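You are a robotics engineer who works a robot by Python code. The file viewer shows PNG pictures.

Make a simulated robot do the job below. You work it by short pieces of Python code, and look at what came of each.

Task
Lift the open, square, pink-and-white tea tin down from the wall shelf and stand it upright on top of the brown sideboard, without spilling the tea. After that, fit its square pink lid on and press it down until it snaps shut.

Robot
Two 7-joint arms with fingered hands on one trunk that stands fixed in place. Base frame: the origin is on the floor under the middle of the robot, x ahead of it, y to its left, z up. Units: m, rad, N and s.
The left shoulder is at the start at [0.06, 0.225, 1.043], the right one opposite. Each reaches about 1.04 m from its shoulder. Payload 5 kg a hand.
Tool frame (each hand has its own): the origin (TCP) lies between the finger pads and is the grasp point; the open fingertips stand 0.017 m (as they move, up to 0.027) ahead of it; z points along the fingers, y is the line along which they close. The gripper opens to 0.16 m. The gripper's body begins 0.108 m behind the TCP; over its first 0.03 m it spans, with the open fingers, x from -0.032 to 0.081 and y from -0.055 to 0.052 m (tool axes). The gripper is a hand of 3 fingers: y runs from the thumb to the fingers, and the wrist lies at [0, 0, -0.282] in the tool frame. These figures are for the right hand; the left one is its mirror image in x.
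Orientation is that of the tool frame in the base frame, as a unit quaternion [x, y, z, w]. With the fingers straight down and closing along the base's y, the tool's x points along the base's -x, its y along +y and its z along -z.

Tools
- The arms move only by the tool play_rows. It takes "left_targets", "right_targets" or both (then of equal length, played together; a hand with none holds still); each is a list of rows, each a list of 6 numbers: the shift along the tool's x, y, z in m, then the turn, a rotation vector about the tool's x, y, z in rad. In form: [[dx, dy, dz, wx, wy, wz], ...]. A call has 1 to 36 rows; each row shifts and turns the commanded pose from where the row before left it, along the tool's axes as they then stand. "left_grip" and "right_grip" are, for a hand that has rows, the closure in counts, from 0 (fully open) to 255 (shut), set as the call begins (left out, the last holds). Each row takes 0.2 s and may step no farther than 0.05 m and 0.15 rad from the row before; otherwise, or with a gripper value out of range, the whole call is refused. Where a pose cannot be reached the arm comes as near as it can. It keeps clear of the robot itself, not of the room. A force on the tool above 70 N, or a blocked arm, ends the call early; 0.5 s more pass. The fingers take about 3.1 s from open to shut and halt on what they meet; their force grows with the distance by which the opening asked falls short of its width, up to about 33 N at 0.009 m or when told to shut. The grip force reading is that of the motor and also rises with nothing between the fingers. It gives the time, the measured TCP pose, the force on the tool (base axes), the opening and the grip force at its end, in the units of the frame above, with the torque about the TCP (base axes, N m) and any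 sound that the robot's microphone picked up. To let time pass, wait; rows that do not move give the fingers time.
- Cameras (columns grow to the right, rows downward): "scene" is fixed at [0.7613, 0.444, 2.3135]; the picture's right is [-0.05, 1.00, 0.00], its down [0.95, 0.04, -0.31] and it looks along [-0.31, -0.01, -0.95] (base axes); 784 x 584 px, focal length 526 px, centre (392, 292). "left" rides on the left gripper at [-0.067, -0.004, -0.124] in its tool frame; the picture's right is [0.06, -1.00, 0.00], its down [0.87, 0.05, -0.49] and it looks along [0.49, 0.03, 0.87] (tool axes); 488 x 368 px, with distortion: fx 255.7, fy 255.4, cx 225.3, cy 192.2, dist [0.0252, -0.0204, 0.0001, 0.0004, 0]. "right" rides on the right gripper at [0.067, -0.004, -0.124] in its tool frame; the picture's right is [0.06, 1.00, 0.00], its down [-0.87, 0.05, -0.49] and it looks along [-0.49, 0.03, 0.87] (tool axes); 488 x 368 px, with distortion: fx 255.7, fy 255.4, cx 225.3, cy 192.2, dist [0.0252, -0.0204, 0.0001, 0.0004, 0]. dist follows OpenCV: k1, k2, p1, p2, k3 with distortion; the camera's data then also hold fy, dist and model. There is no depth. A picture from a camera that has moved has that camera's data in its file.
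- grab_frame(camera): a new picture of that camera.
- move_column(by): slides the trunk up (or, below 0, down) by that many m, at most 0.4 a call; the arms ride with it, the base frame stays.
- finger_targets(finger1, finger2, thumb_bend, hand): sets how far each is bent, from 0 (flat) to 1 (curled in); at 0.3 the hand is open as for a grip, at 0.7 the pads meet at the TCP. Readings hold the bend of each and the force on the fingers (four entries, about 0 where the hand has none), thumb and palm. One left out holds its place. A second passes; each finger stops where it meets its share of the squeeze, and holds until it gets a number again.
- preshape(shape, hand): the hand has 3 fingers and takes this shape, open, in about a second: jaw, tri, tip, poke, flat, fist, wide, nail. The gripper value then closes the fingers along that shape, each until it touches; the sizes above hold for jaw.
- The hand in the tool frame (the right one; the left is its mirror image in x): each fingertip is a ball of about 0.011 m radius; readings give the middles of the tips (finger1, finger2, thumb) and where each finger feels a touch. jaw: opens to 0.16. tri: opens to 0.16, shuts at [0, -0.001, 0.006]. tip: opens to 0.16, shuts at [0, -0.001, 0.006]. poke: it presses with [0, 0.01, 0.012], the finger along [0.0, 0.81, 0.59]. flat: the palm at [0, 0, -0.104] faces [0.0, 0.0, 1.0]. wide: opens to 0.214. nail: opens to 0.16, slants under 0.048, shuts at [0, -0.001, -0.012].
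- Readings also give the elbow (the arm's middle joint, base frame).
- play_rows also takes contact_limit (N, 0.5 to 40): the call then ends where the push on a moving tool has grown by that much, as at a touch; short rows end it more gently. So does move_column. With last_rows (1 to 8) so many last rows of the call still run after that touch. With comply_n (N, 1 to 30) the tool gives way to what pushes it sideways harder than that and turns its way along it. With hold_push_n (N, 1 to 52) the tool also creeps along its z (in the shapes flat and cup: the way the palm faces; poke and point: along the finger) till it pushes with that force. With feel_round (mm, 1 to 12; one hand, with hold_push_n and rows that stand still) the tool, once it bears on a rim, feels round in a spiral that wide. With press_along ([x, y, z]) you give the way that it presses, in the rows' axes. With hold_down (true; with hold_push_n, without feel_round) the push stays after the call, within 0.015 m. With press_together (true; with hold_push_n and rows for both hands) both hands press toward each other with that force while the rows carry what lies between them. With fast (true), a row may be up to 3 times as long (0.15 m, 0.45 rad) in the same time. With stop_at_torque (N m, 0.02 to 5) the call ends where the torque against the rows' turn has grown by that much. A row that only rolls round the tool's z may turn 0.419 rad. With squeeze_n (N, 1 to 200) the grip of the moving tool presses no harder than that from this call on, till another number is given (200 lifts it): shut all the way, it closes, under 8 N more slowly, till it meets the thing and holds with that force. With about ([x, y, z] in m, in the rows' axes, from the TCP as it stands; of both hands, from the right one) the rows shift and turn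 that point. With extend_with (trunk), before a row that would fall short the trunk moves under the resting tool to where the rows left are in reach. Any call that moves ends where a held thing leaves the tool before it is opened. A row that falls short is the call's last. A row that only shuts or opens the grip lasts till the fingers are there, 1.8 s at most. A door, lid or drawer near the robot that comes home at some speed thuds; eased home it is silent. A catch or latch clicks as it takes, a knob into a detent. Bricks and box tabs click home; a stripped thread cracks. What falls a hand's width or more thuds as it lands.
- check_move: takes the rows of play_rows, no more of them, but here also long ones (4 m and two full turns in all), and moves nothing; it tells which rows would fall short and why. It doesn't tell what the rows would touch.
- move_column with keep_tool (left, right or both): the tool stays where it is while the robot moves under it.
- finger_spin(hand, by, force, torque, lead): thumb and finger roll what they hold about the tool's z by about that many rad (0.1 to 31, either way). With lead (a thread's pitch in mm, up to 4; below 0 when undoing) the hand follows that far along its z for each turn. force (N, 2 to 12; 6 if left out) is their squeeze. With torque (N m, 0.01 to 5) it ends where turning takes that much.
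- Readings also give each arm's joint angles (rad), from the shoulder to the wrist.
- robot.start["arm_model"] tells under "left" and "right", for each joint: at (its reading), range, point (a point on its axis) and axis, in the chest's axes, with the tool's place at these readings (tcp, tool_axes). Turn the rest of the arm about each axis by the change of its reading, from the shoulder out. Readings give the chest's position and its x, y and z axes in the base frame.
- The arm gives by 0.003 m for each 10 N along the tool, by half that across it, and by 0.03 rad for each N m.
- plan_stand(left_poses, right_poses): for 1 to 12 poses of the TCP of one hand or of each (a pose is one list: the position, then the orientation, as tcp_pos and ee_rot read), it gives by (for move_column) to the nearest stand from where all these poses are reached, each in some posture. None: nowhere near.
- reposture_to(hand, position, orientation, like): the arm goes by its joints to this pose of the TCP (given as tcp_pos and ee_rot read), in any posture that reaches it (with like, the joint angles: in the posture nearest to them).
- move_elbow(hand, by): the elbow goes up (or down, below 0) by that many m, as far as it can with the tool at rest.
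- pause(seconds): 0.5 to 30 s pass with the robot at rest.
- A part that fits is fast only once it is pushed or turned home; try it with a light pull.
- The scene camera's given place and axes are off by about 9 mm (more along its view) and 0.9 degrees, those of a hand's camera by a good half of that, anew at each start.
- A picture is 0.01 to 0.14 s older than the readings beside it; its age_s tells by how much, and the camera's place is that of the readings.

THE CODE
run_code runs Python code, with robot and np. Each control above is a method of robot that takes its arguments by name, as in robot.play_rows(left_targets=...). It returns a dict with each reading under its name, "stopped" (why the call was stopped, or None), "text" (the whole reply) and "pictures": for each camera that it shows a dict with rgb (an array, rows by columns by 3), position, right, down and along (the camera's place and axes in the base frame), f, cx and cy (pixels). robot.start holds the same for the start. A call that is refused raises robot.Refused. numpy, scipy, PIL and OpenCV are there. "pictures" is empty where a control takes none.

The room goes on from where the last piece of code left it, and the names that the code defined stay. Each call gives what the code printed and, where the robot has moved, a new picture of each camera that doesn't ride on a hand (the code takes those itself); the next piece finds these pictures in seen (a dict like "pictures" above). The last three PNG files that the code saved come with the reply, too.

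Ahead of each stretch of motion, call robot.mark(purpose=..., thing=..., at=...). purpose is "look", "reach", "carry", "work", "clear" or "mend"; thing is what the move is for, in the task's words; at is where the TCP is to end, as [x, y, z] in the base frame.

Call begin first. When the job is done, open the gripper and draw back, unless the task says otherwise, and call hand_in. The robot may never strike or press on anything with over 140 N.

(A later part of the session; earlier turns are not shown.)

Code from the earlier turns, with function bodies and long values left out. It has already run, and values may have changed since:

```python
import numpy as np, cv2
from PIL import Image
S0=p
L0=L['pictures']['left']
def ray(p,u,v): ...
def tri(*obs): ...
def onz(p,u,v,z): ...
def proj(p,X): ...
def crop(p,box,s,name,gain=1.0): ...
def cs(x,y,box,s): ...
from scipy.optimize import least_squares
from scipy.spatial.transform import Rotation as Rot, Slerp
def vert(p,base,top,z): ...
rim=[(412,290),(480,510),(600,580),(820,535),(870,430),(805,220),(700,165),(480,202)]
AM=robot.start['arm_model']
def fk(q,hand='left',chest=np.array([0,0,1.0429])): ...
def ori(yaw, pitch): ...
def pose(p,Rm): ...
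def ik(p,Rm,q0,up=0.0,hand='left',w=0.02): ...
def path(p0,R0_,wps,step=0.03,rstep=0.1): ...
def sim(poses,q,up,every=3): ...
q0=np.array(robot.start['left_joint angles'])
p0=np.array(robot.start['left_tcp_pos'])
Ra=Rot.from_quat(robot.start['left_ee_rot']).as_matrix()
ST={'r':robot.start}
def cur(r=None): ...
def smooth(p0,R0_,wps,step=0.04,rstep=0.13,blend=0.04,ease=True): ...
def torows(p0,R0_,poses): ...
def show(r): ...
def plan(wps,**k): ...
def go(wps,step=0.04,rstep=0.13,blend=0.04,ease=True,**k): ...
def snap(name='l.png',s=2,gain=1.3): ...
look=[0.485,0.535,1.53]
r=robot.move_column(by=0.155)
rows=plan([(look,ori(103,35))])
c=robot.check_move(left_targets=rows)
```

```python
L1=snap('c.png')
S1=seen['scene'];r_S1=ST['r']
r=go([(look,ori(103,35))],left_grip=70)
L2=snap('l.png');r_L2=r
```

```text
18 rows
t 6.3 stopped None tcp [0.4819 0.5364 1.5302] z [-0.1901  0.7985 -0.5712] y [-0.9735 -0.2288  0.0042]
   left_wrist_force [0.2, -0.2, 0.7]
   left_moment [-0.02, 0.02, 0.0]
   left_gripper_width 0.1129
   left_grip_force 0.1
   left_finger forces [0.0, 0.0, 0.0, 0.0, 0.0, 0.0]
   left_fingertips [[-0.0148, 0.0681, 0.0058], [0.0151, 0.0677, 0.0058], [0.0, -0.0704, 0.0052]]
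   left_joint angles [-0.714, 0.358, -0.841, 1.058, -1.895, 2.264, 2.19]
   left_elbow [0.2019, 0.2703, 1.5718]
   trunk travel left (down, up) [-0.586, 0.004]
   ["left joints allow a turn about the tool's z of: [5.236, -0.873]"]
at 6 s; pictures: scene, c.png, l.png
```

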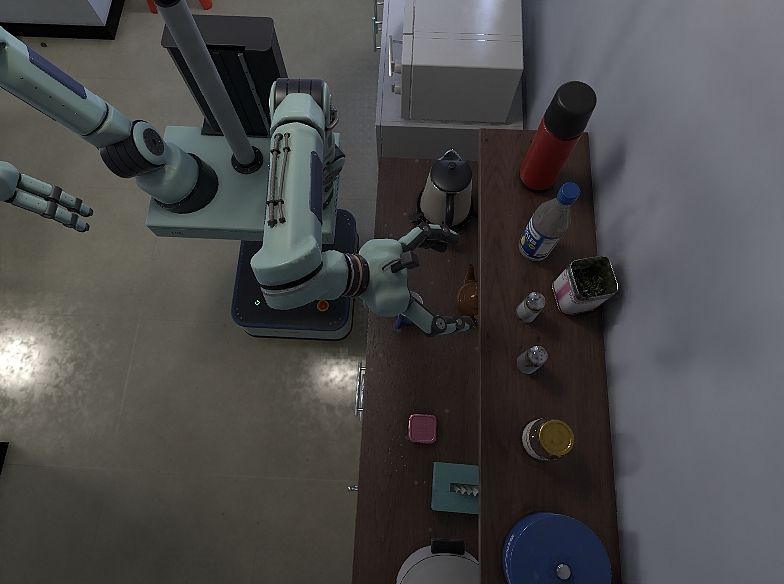

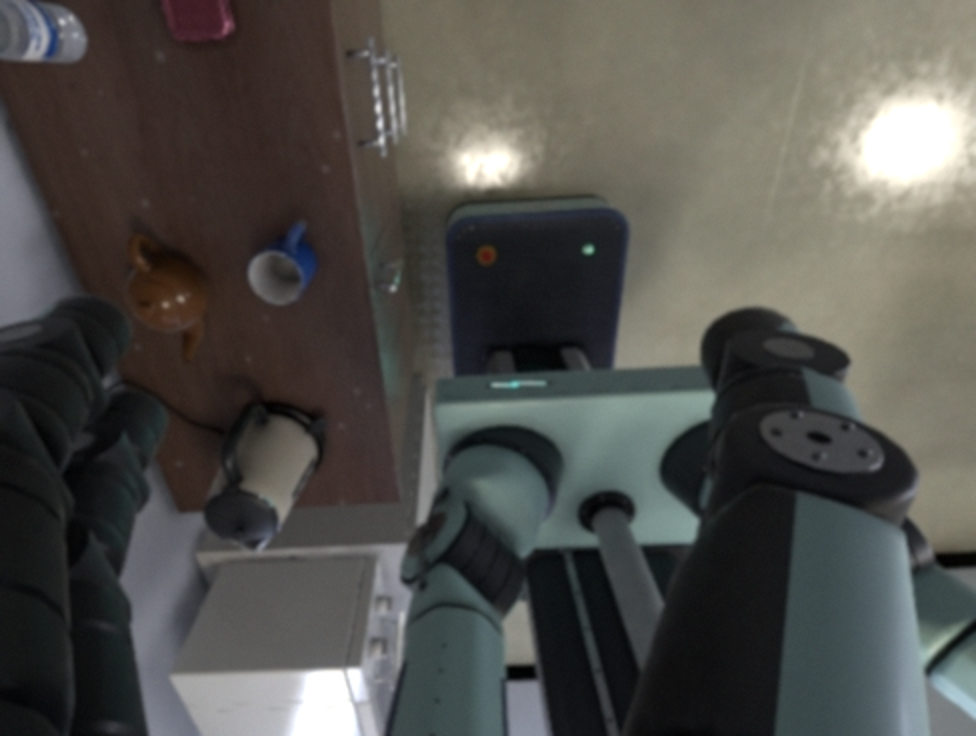

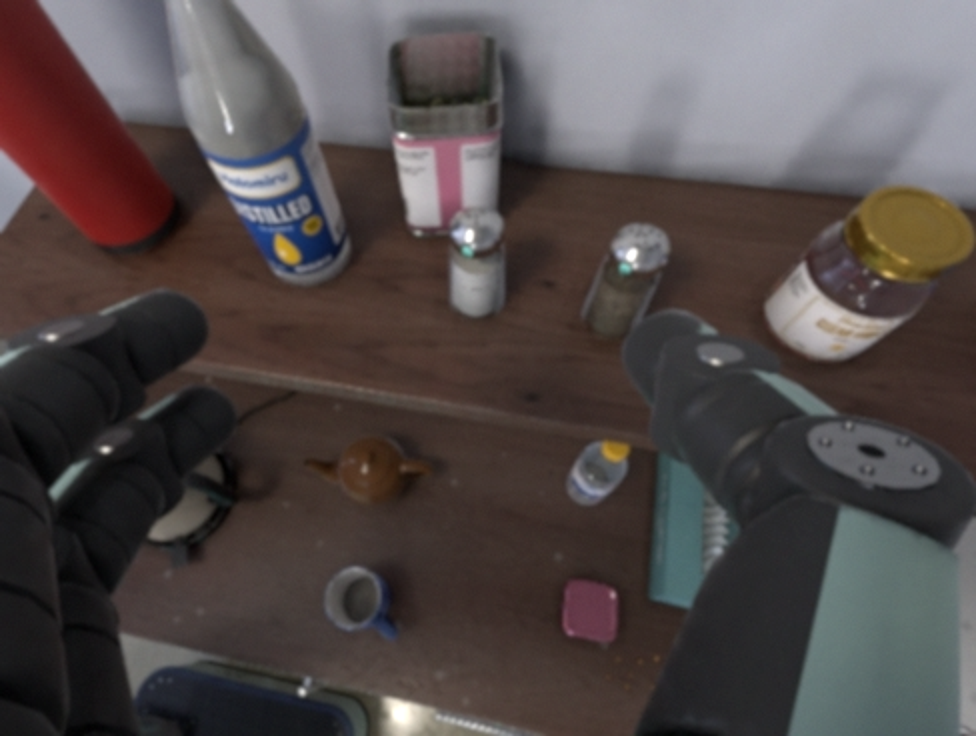

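```python
S2=seen['scene']
def avg(cam,n=6):
    ps=[robot.grab_frame(camera=cam)['pictures'][cam] for _ in range(n)]
    p=dict(ps[0]);p['rgb']=np.mean([q['rgb'].astype(float) for q in ps],0);return p
L2=avg('left',4)
crop(L2,(160,0,350,180),7,'a.png',1.5)
crop(L2,(140,190,380,368),6,'b.png',1.8)
crop(S2,(470,170,640,390),6,'c.png',1.8)
print({k:v for k,v in L2.items() if k!='rgb'})
```

```text
{'position': array([0.502 , 0.4745, 1.6566]), 'right': array([ 0.9797,  0.1929, -0.0545]), 'down': array([ 0.1512, -0.8896, -0.431 ]), 'along': array([-0.1316,  0.414 , -0.9007]), 'f': 255.7, 'cx': 225.3, 'cy': 192.2, 'fy': 255.4, 'dist': array([ 0.0252, -0.0204,  0.0001,  0.0004,  0.    ]), 'model': 'radial', 'age_s': 0.096}
at 6 s; pictures: a.png, b.png, c.png
```

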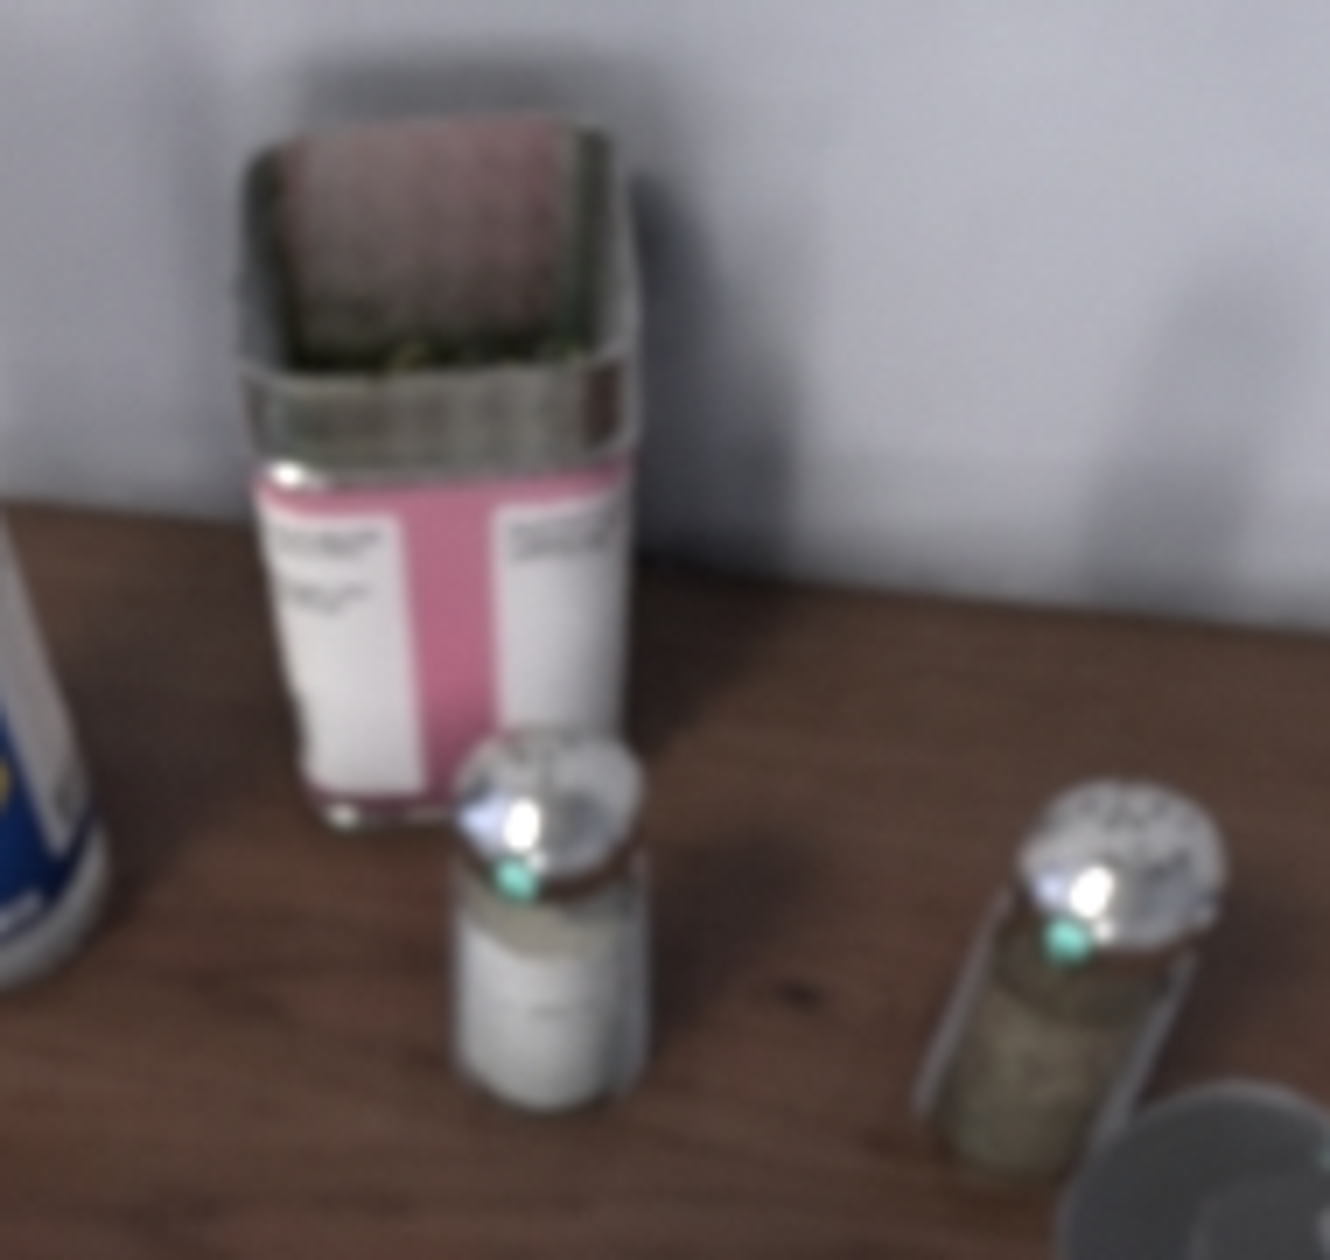

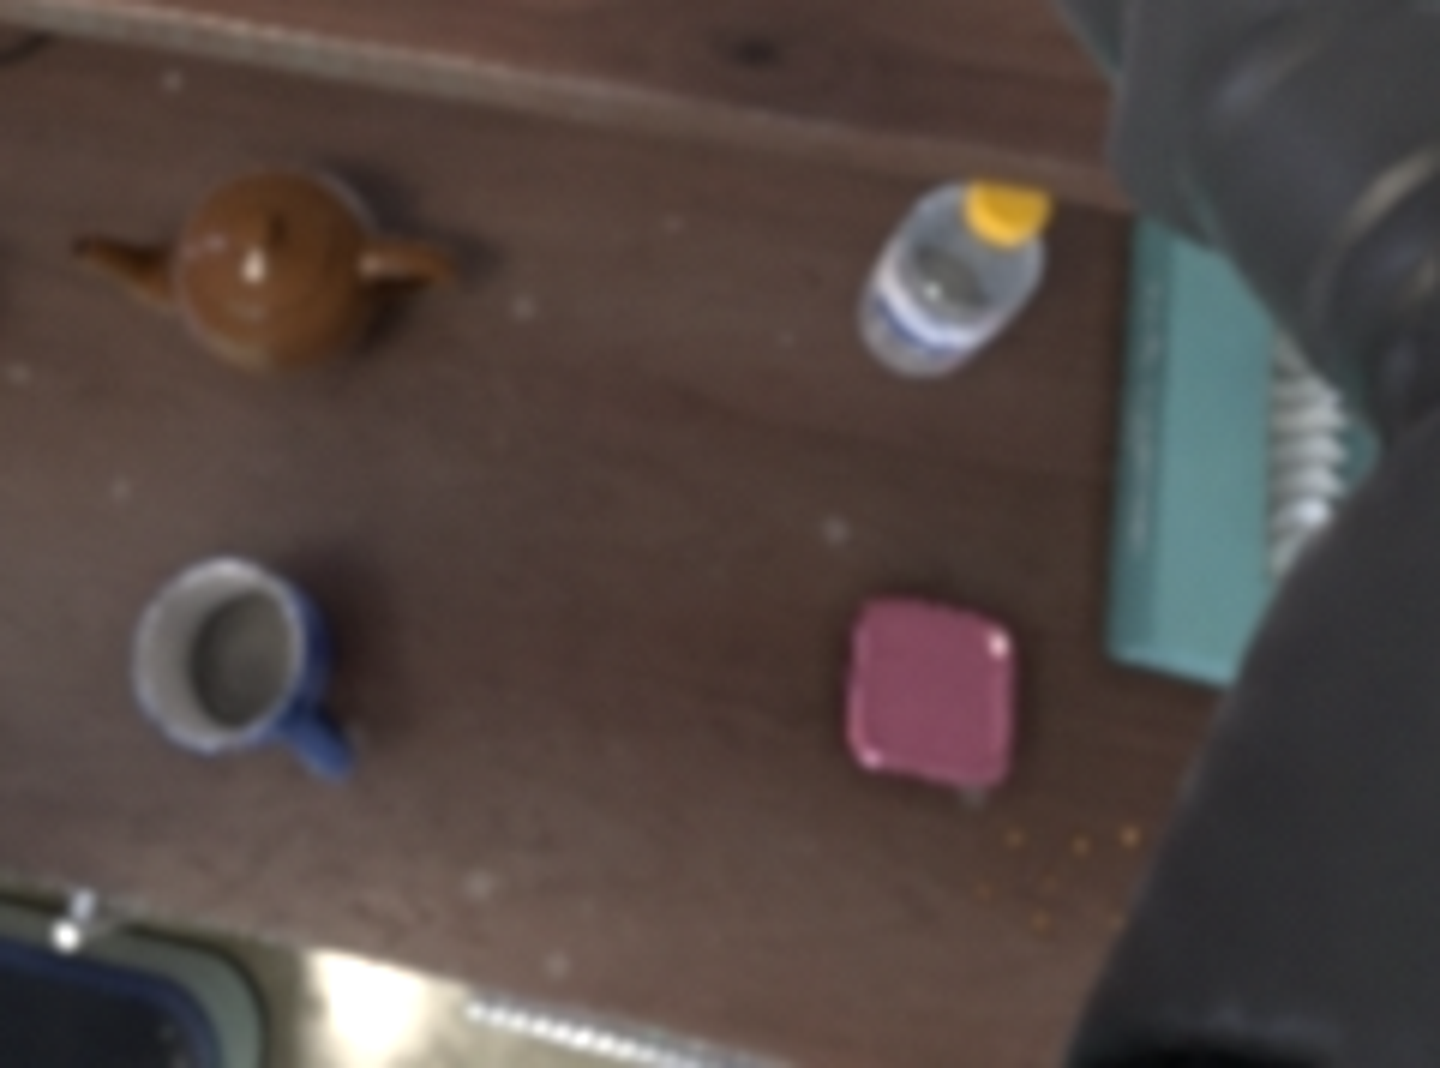

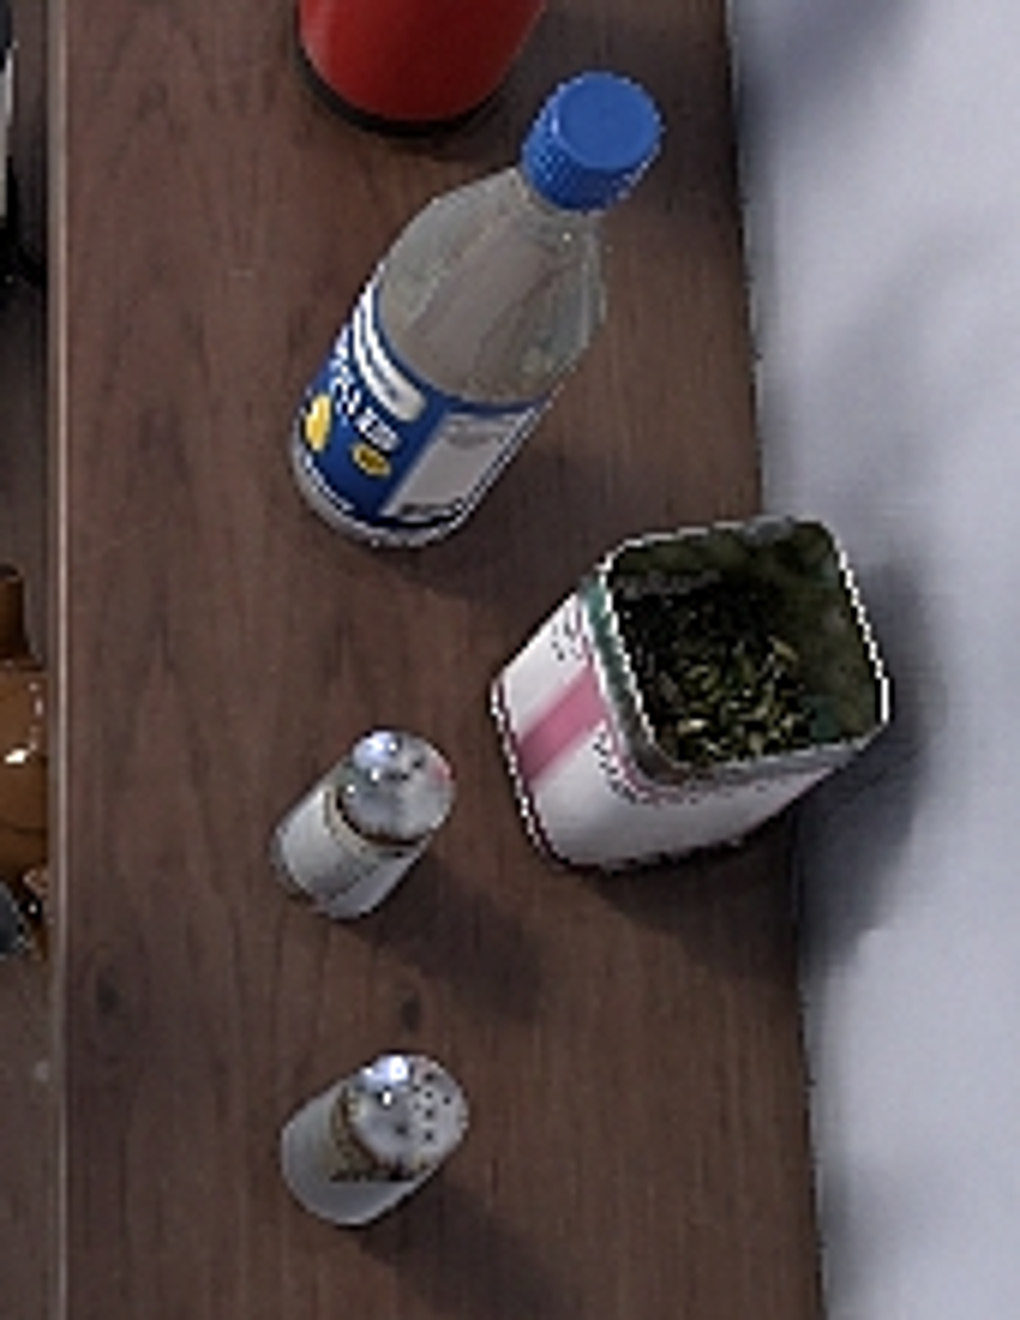

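```python
def C(x,y,x0,y0,s): return cs(x,y,(x0,y0),s)
OBS=[]
def add(name,plane,*o):
    for cam,uv in o: OBS.append((name,plane,cam,np.array(uv)))
CAM={'S':S0,'L0':L0,'L1':L1,'L2':L2}
sb=lambda x,y:C(x,y,340,340,6); l0=lambda x,y:C(x,y,0,0,5); l2=lambda x,y:C(x,y,140,190,6); s4=lambda x,y:C(x,y,340,60,4)
add('A','sb',('S',sb(245,89)),('L0',l0(747,464)),('L2',l2(479,884)))
add('B','sb',('S',sb(188,176)),('L0',l0(780,363)),('L2',l2(557,964)))
add('C','sb',('S',sb(640,426)),('L0',l0(229,123)),('L2',l2(835,530)),('L1',C(159,57,0,0,2)))
add('D','sb',('S',sb(822,50)),('L0',l0(206,566)),('L2',l2(524,308)))
add('E','sb',('L0',l0(53,236)),('L2',l2(788,338)))
add('E2','sb',('L0',l0(15,414)),('L2',l2(674,223)))
add('F','sb',('S',s4(368,891)),('L0',l0(582,898)),('L2',l2(121,489)))
add('G','sb',('S',s4(435,803)),('L2',l2(19,373)))
for i,(a,b) in enumerate([((367,629),(1014,838)),((373,699),(1081,845)),((390,751),(1130,835)),((297,654),(1040,920))]): add('c%d'%i,'sb',('S',sb(*a)),('L2',l2(*b)))
add('K1','sh',('S',C(108,995,470,170,6)),('L2',l2(757,50)))
add('K2','sh',('S',C(410,1012,470,170,6)),('L2',C(797,994,160,0,7)))
add('K3','sh',('S',s4(585,320)),('L2',C(43,215,0,0,2)))
def adj(p,d):
    q=dict(p);B=np.stack([p['right'],p['down'],p['along']],1);B=Rot.from_matrix(B).as_matrix()
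    q['position']=np.array(p['position'])+B@d[:3];B=B@Rot.from_rotvec(d[3:]).as_matrix()
    q['right'],q['down'],q['along']=B.T;return q
def bundle(extra=None):
    names=list(dict.fromkeys(o[0] for o in OBS));pl={o[0]:o[1] for o in OBS}
    x0=[0]*12+[0.835,1.3]
    for n in names:
        o=[o for o in OBS if o[0]==n][0];x0+=list(onz(CAM[o[2]],*o[3],0.835 if pl[n]=='sb' else 1.3)[:2])
    def f(x):
        cams={k:adj(v,x[:6] if k=='S' else x[6:12]) for k,v in CAM.items()}
        res=list(x[:6]/[.006,.006,.009,.01,.01,.01])+list(x[6:12]/[.003,.003,.004,.006,.006,.006])
        for n,p_,c,uv in OBS:
            i=names.index(n);X=[x[14+2*i],x[15+2*i],x[12] if p_=='sb' else x[13]]
            res+=list((proj(cams[c],X)[0]-uv)/0.5)
        if extra: res+=list(extra(x))
        return np.array(res)
    r=least_squares(f,np.array(x0,float),x_scale=0.01,loss='soft_l1')
    cov=np.linalg.inv(r.jac.T@r.jac)
    print('dS',r.x[:6],'dL',r.x[6:12],'z',r.x[12:14],'sd',np.sqrt(np.diag(cov))[6:14],'rms',np.sqrt(np.mean(r.fun[12:]**2))*0.5)
    return r
B=bundle();dS,dL,zsb,zsh=B.x[:6],B.x[6:12],B.x[12],B.x[13]
def overlay(p,box,s,name,curves,gain=1.5):
    im=np.array(Image.fromarray(np.clip(p['rgb'].astype(float)*gain,0,255).astype(np.uint8)).crop(box).resize(((box[2]-box[0])*s,(box[3]-box[1])*s),Image.BICUBIC))
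    for c,col in curves:
        uv=(proj(p,c)-box[:2]+0.5)*s-0.5
        cv2.polylines(im,[np.round(uv*16).astype(np.int32)],True,col,1,cv2.LINE_AA,4)
    Image.fromarray(im).save(name)
def ball(p,c,r=0.011):
    d=c-p['position'];D=np.linalg.norm(d);d/=D;a=np.cross(d,[0.3,0.5,0.8]);a/=np.linalg.norm(a);b=np.cross(d,a);t=np.linspace(0,2*np.pi,40)[:,None]
    return c-d*r*r/D+r*np.sqrt(1-(r/D)**2)*(a*np.cos(t)+b*np.sin(t))
def tips(r):
    p,Rm=cur(r);return [p+Rm@np.array(t) for t in r['left_fingertips']]
overlay(adj(L2,dL),(0,100,488,300),3,'a.png',[(ball(adj(L2,dL),t),(0,255,0)) for t in tips(r_L2)])
overlay(L2,(0,100,488,300),3,'b.png',[(ball(L2,t),(0,255,0)) for t in tips(r_L2)])
overlay(adj(S2,dS),(380,210,500,350),8,'c.png',[(ball(adj(S2,dS),t),(0,255,0)) for t in tips(r_L2)],2.2)
```

```text
dS [ 0.0067 -0.0015 -0.0077  0.0025  0.0005  0.0022] dL [ 0.0062  0.0027  0.0021 -0.0045  0.0064 -0.0024] z [0.7956 1.3232] sd [0.0029 0.003  0.0046 0.0035 0.003  0.0052 0.0141 0.0072] rms 5.213956151978603
at 6 s; pictures: a.png, b.png, c.png
```

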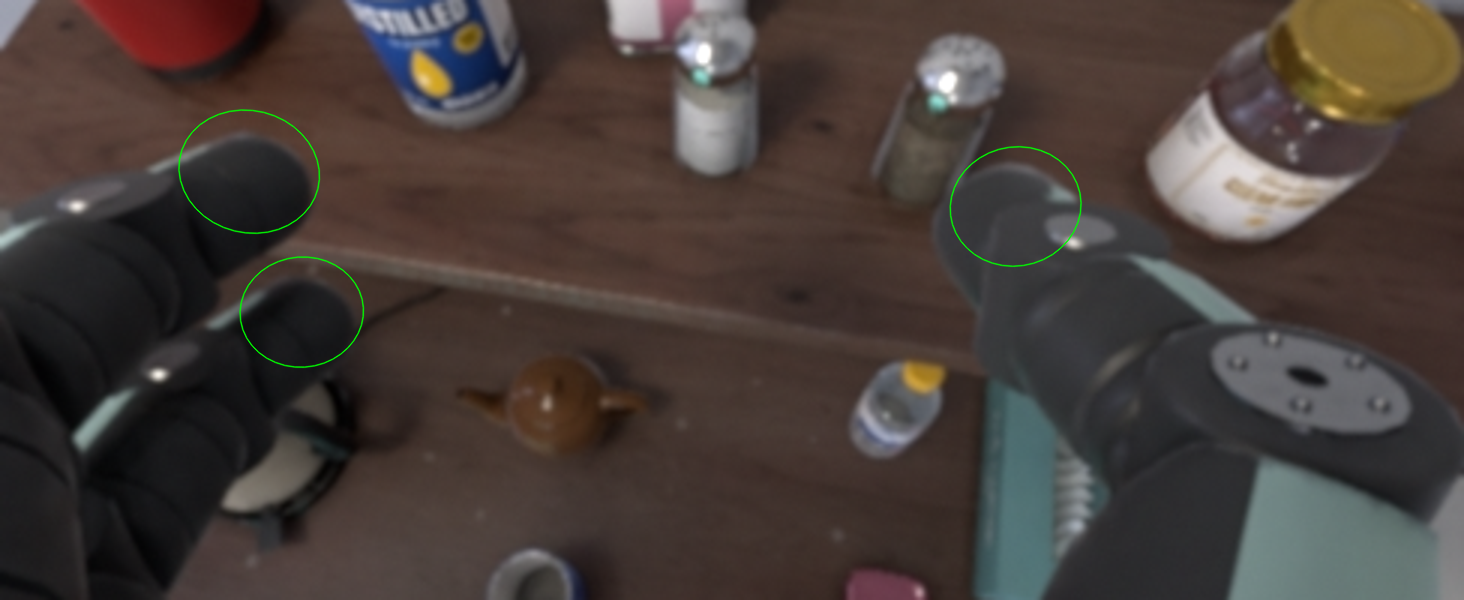

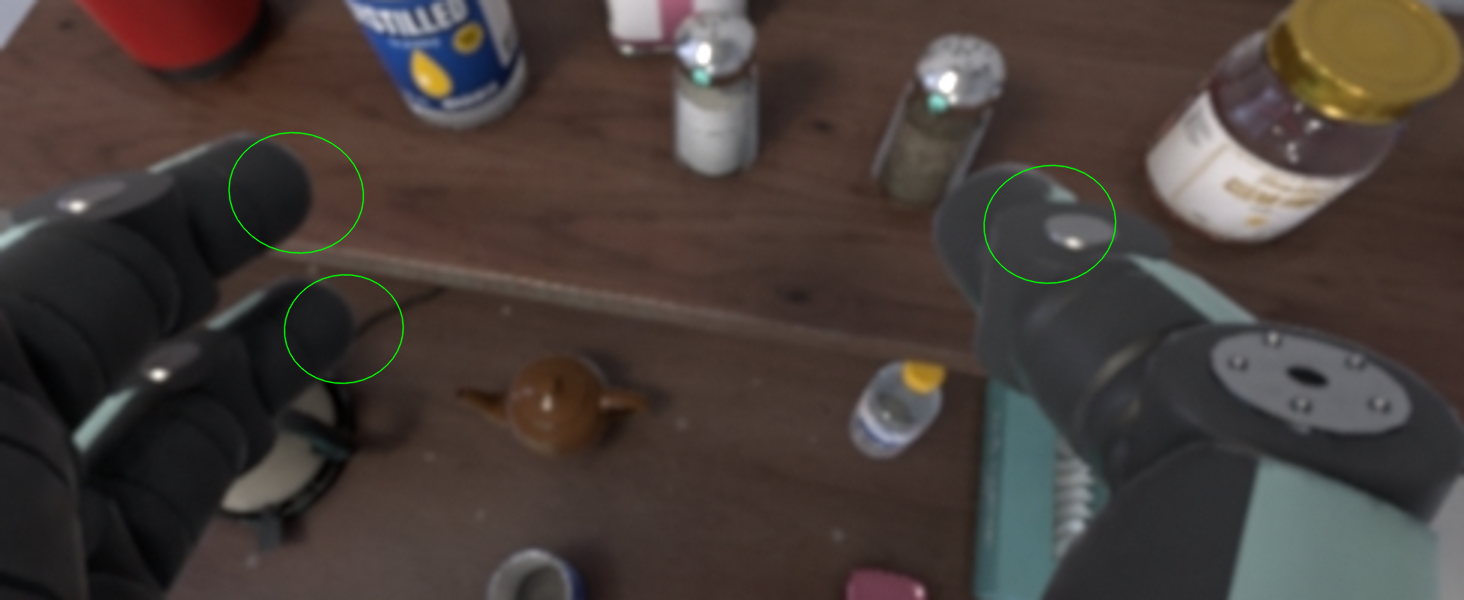

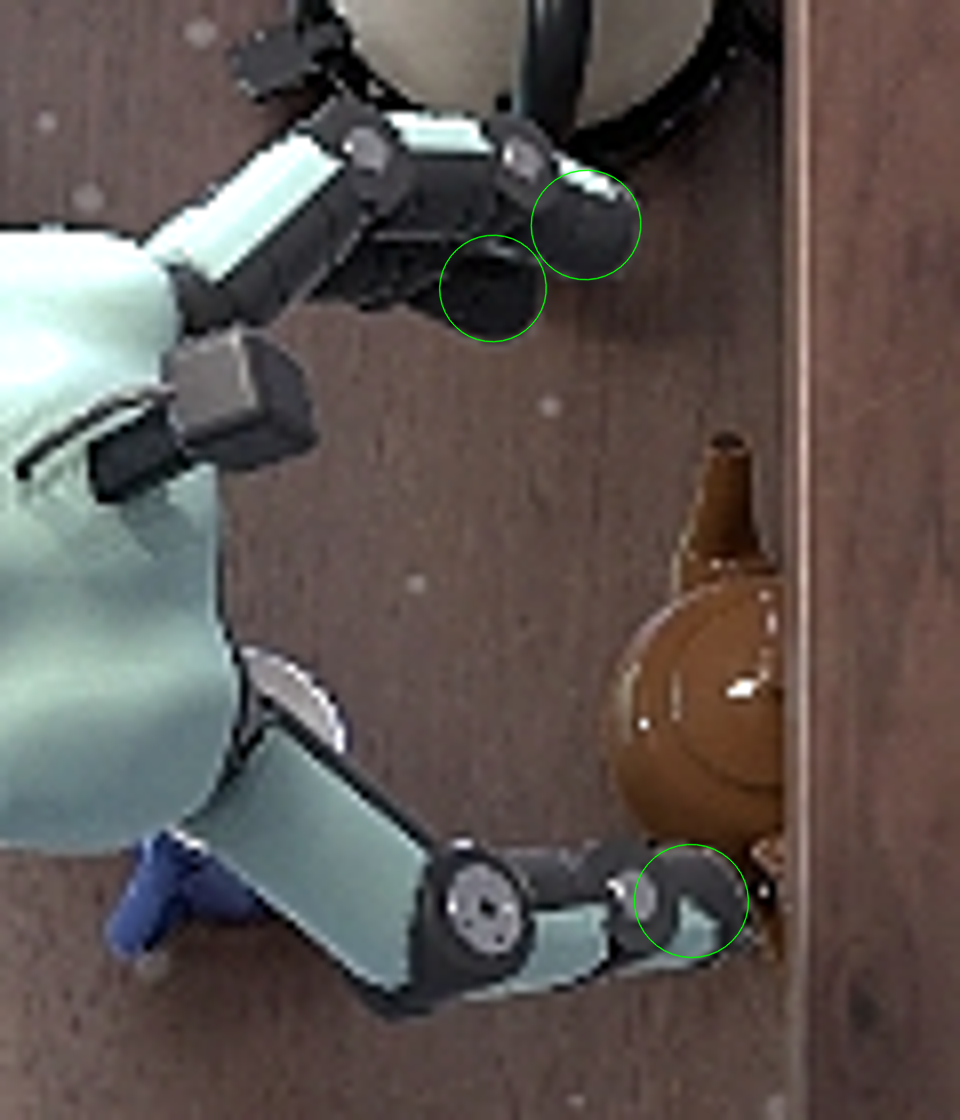

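```python
for o,res in zip(OBS,B.fun[12:].reshape(-1,2)):
    if np.abs(res).max()>2: print(o[0],o[2],res*0.5)
crop(L2,(40,130,140,240),10,'a.png',2.6)
crop(L2,(290,135,390,235),10,'b.png',2.2)
crop(L1,(0,0,220,220),5,'c.png',1.6)
```

```text
C L1 [1.3384 0.6083]
K3 S [44.1918  0.1546]
at 6 s; pictures: a.png, b.png, c.png
```

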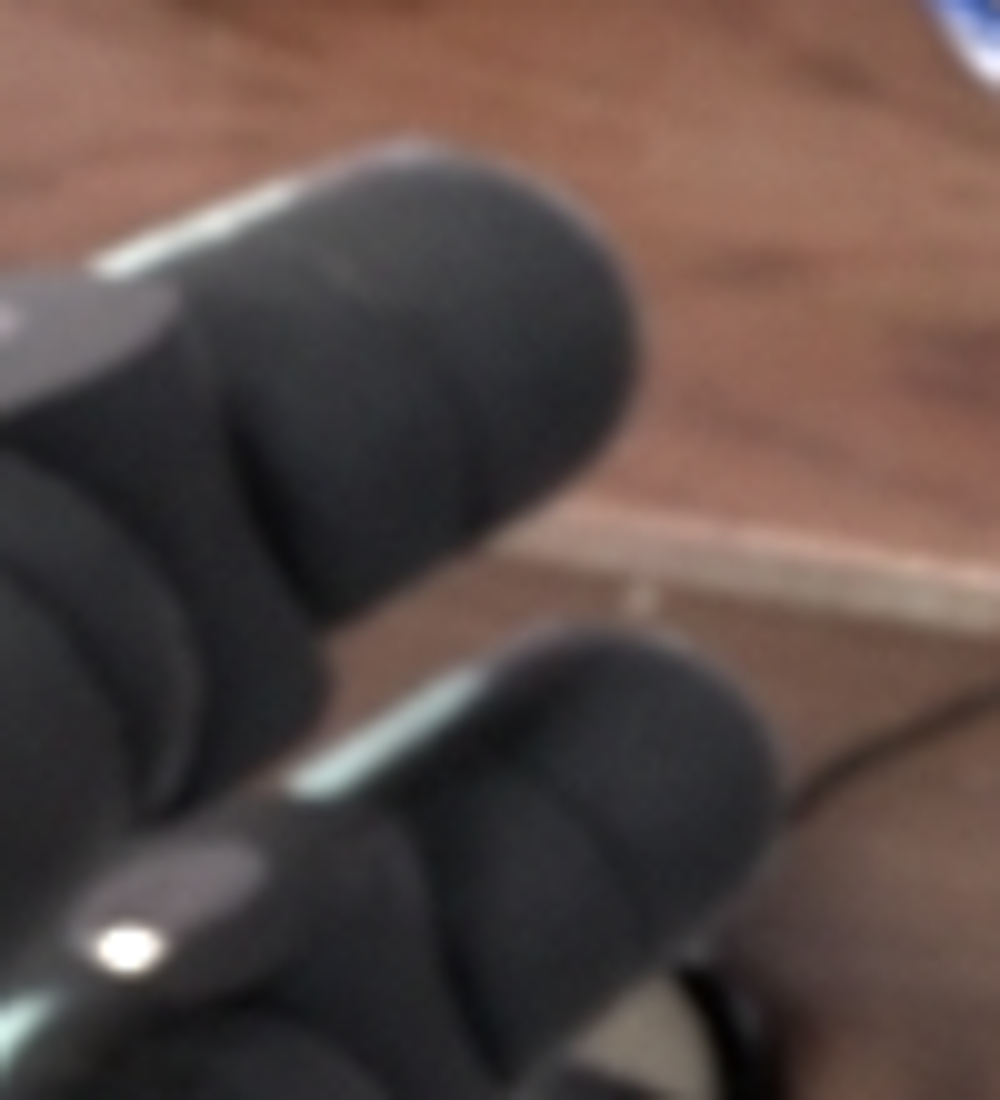

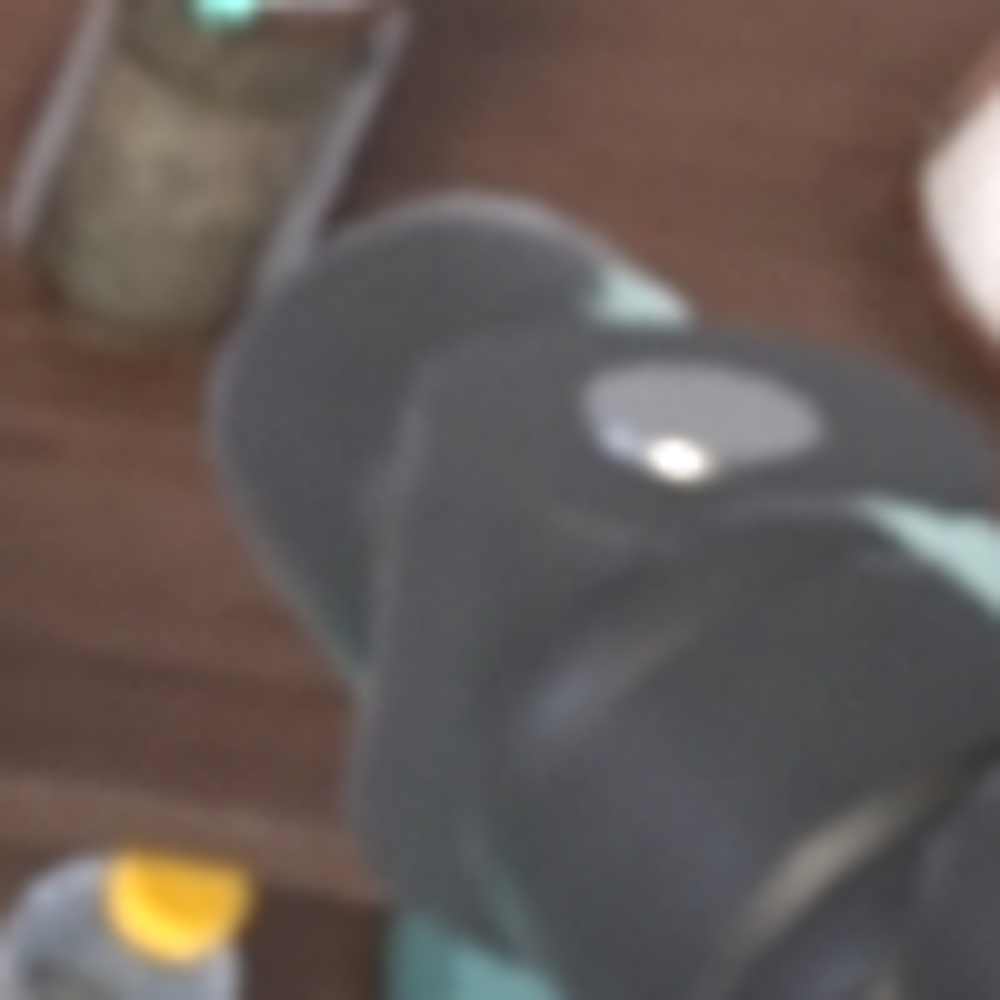

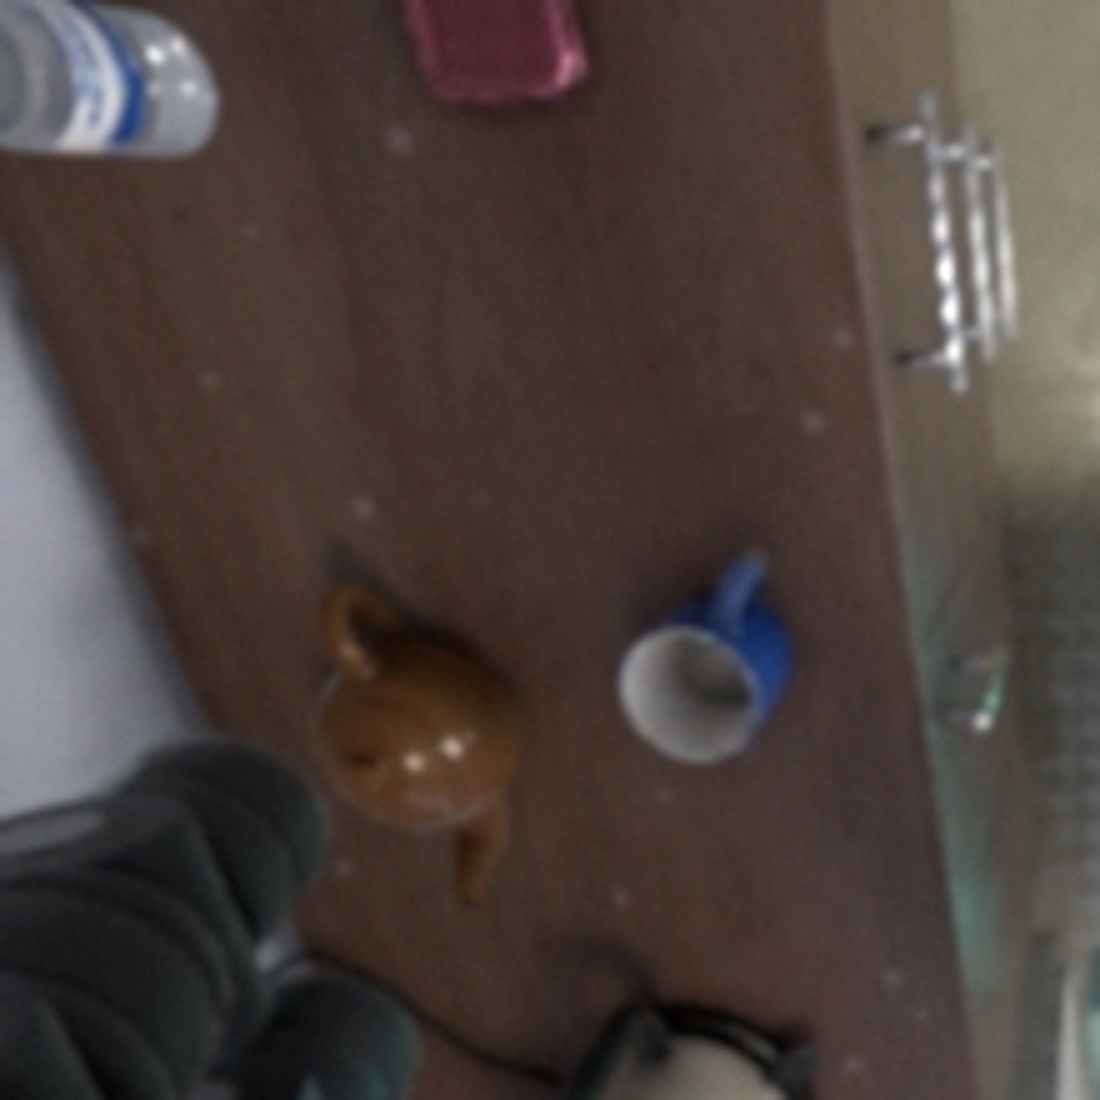

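```python
OBS=[o for o in OBS if not (o[0]=='K3' and o[2]=='S') and not (o[0]=='C' and o[2]=='L1')]
add('K3','sh',('S',s4(766,327)))
for n,a in dict(A=(814,422),B=(842,338),C=(401,141),D=(363,508),E=(253,232),E2=(210,379),F=(665,795),G=(620,897)).items(): add(n,'sb',('L1',l0(*a)))
T2=tips(r_L2)
TIPO=[('L2',T2[0],C(*a,40,130,10)) for a in [(450,145),(560,195),(625,270),(640,350),(615,425)]]+[('L2',T2[1],C(*a,40,130,10)) for a in [(600,622),(690,650),(760,715),(788,790),(770,865)]]+[('L2',T2[2],C(*a,290,135,10)) for a in [(480,192),(380,212),(290,272),(228,350),(212,430)]]
def extra(x):
    res=[]
    for c,t,uv in TIPO:
        o,d=ray(adj(CAM[c],x[6:12]),*uv);res.append((np.linalg.norm(np.cross(t-o,d))-0.011)/0.0008)
    for t,a in zip(T2,[(585,226),(493,285),(692,900)]): res+=list((proj(adj(S0,x[:6]),t)[0]-C(*a,380,210,8))/1.0)
    return res
B=bundle(extra);dS,dL,zsb,zsh=B.x[:6],B.x[6:12],B.x[12],B.x[13]
print(np.array(extra(B.x)).round(1))
def rsq(cx,cy,z,yaw,w,r,n=8):
    pts=[]
    for k in range(4):
        a=k*np.pi/2;c=(w/2-r)*np.sqrt(2)*np.array([np.cos(a+np.pi/4),np.sin(a+np.pi/4)])
        for t in np.linspace(a,a+np.pi/2,n): pts.append(c+r*np.array([np.cos(t),np.sin(t)]))
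    pts=np.array(pts)@np.array([[np.cos(yaw),np.sin(yaw)],[-np.sin(yaw),np.cos(yaw)]])+[cx,cy]
    return np.c_[pts,np.full(len(pts),z)]
def sdf(P,cx,cy,yaw,w,r):
    q=(np.array(P)[:2]-[cx,cy])@np.array([[np.cos(yaw),-np.sin(yaw)],[np.sin(yaw),np.cos(yaw)]]);d=np.abs(q)-(w/2-r)
    return np.linalg.norm(np.maximum(d,0))+min(d.max(),0)-r
Sa=adj(S0,dS);L2a=adj(L2,dL)
rimS=[C(*a,530,240,10) for a in rim+[(445,400),(840,320),(590,180),(720,555),(420,225),(775,170),(875,495),(525,565)]]
rimL=[C(*a,160,0,7) for a in [(320,128),(440,118),(560,112),(612,140),(628,220),(638,320),(610,362),(530,370),(420,378),(310,383),(250,368),(238,280),(243,180)]]
botS=[C(*a,530,240,10) for a in [(220,470),(270,640),(310,720),(400,755),(620,710)]]
botL=[C(*a,160,0,7) for a in [(345,832),(420,828)]]
def ft(x):
    cx,cy,yaw,w,r,zt,wb=x
    return [sdf(onz(Sa,*u,zt),cx,cy,yaw,w,r) for u in rimS]+[sdf(onz(L2a,*u,zt),cx,cy,yaw,w,r) for u in rimL]+[sdf(onz(Sa,*u,zsh),cx,cy,yaw,wb,r) for u in botS]+[sdf(onz(L2a,*u,zsh),cx,cy,yaw,wb,r) for u in botL]
F=least_squares(ft,[0.43,0.8,0.23,0.074,0.012,1.42,0.076],x_scale=0.01);print(F.x,np.degrees(F.x[2]),(F.fun*1000).round(1))
cx,cy,yaw,w,rr,zt,wb=F.x
cv=[(rsq(cx,cy,zt,yaw,w,rr),(0,255,0)),(rsq(cx,cy,zsh,yaw,wb,rr),(255,255,0))]
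overlay(Sa,(530,240,640,330),8,'a.png',cv);overlay(L2a,(160,0,350,180),5,'b.png',cv)
for n,b,t in [('salt',(525.5,313),(536.5,300)),('pepper',(527,363.5),(539,353.5)),('bottle',(536,243),(569.5,191)),('thermos',(538,175),(577,98))]: print(n,vert(Sa,b,t,zsh))
print('salt top',tri((Sa,*C(415,775,470,170,6)),(L2a,*C(550,760,160,0,7))))
print('shelf front',onz(Sa,480,130,zsh),onz(Sa,480,580,zsh),'back',onz(Sa,588,132,zsh),onz(Sa,623,580,zsh))
```

```text
dS [ 0.0071 -0.0033 -0.0145  0.0007 -0.001   0.0052] dL [ 0.0081 -0.0016  0.001  -0.0111  0.0073  0.0029] z [0.7897 1.3273] sd [0.0005 0.0005 0.001  0.0024 0.0013 0.0031 0.0055 0.003 ] rms 0.2542980854145213
[ 0.2  0.4  0.7  0.3 -0.3 -0.3 -0.5 -0.4  0.1 -0.   0.5 -0.4 -0.8  0.2
  0.9  0.   0.2  0.   0.7 -0.1 -0.2]
[0.4325 0.7972 0.2325 0.073  0.0136 1.4393 0.0767] 13.323798945583546 [-0.   0.3  0.5 -0.1 -0.6  0.6 -1.3 -0.6  0.3  0.7 -0.3  0.1  0.1  1.2
 -0.7 -0.9  0.4  0.6 -0.1 -0.7  0.  -0.1  1.6  0.2  0.1 -0.7 -0.1 -0.1
 -0.9 -0.3 -0.  -2.6  0.  -0.5  1.9  1.6]
salt (array([0.4737, 0.7002, 1.3273]), np.float64(0.08609653766984568), array([0.3309, 0.2951]))
pepper (array([0.5741, 0.6994, 1.3273]), np.float64(0.09106361930118184), array([0.587 , 0.8033]))
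bottle (array([0.323 , 0.7272, 1.3273]), np.float64(0.2182591837836897), array([0.347 , 0.2269]))
thermos (array([0.164 , 0.7383, 1.3273]), np.float64(0.25214396033044995), array([-0.0692, -0.035 ]))
salt top (array([0.4699, 0.7047, 1.4098]), [0.00042467200481973946, 0.0004246720048197956])
shelf front [0.0559 0.6148 1.3273] [0.9484 0.6059 1.3273] back [0.0517 0.8534 1.3273] [0.9383 0.8484 1.3273]
at 6 s; pictures: a.png, b.png
```

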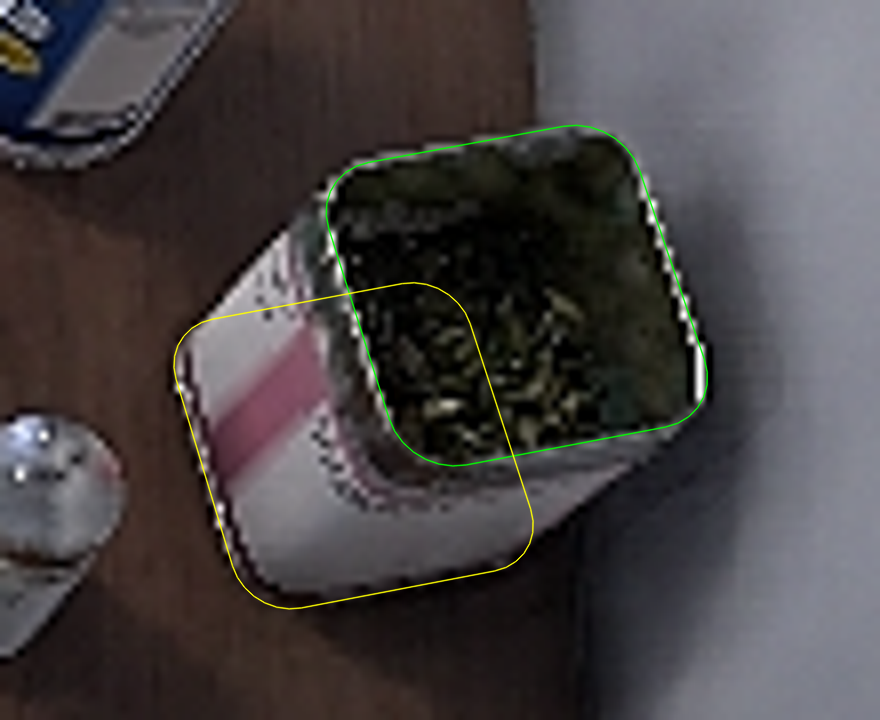

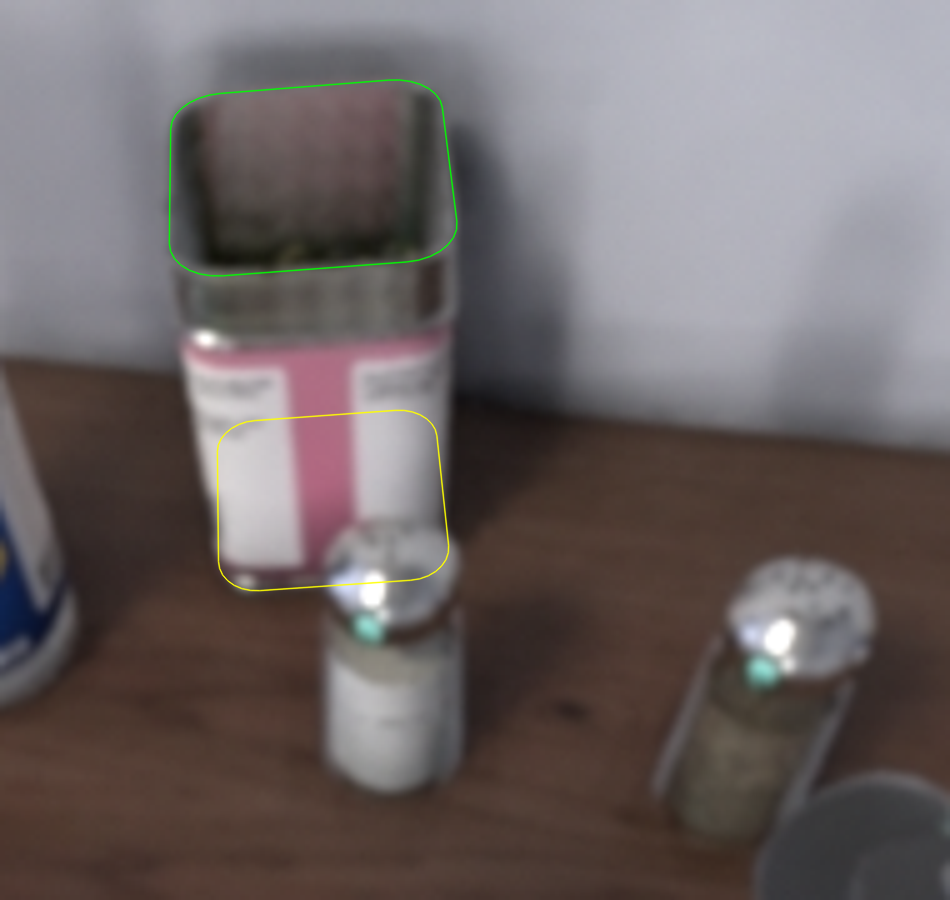

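```python
pT,RT=cur(r_L2)
def ontool(p,uv,xx):
    o,d=ray(p,*uv);o=RT.T@(o-pT);d=RT.T@d;return o+d*(xx-o[0])/d[0]
for n,a,xx in [('f1 knuckle pin',(367,152),-0.026),('f1 knuckle outer',(345,97),-0.026),('f1 distal pin',(522,158),-0.025),('f1 distal outer',(512,113),-0.025),('f1 base',(175,270),-0.026),('th knuckle pin',(485,905),-0.013),('th distal pin',(635,897),-0.012),('th outer',(405,1018),0.012)]:
    print(n,ontool(Sa,C(*a,380,210,8),xx))
# bottle radius/position from silhouettes
def sil(p,uv,c):
    o,d=ray(p,*uv);n=np.cross(d,[0,0,1]);n/=np.linalg.norm(n);t=((np.array(c)-o[:2])@d[:2])/(d[:2]@d[:2])
    return abs((np.array(c)-o[:2])@n[:2]),(o+t*d)[2]
crop(L2,(70,0,200,160),7,'a.png',1.6)
bs=[(Sa,C(*a,470,170,6)) for a in [(305,395),(370,285),(480,505),(560,385)]]+[(L2a,C(*a,0,0,2)) for a in [(206,157),(262,255),(309,125),(346,235)]]
Fb=least_squares(lambda x:[sil(p,u,x[:2])[0]-x[2] for p,u in bs],[0.323,0.727,0.03]);print(Fb.x,Fb.fun)
for p,u in [(L2a,C(*a,0,0,2)) for a in [(297,90),(270,50),(235,5),(180,80),(168,5)]]: print(sil(p,u,Fb.x[:2]))
h=np.array([-np.sin(yaw),np.cos(yaw)]);lat=np.array([-np.cos(yaw),-np.sin(yaw)])
for n,c in [('bottle',Fb.x[:2]),('salt',[0.471,0.703]),('pepper',[0.572,0.702])]: print(n,(c-F.x[:2])@h,(c-F.x[:2])@lat)
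```

```text
f1 knuckle pin [-0.026   0.0727 -0.0595]
f1 knuckle outer [-0.026   0.0843 -0.0619]
f1 distal pin [-0.025   0.0764 -0.0177]
f1 distal outer [-0.025   0.0864 -0.0174]
f1 base [-0.026   0.043  -0.1132]
th knuckle pin [-0.013  -0.0753 -0.0609]
th distal pin [-0.012  -0.0738 -0.0217]
th outer [ 0.012  -0.0895 -0.064 ]
[0.3276 0.7238 0.0335] [ 0.0008 -0.0001  0.0015 -0.001  -0.0009  0.0002 -0.     -0.0005]
(np.float64(0.033478469962198894), np.float64(1.4581052037553486))
(np.float64(0.026609491867388372), np.float64(1.4828364178965483))
(np.float64(0.01786118753983764), np.float64(1.5073307761577803))
(np.float64(0.024046239065352703), np.float64(1.4826934455801812))
(np.float64(0.011985693299417054), np.float64(1.5156124507615418))
bottle -0.04729315075988789 0.11898616993981714
salt -0.10056912838425965 -0.01577986261419833
pepper -0.12481806022387762 -0.11383081520843658
at 6 s; pictures: a.png
```

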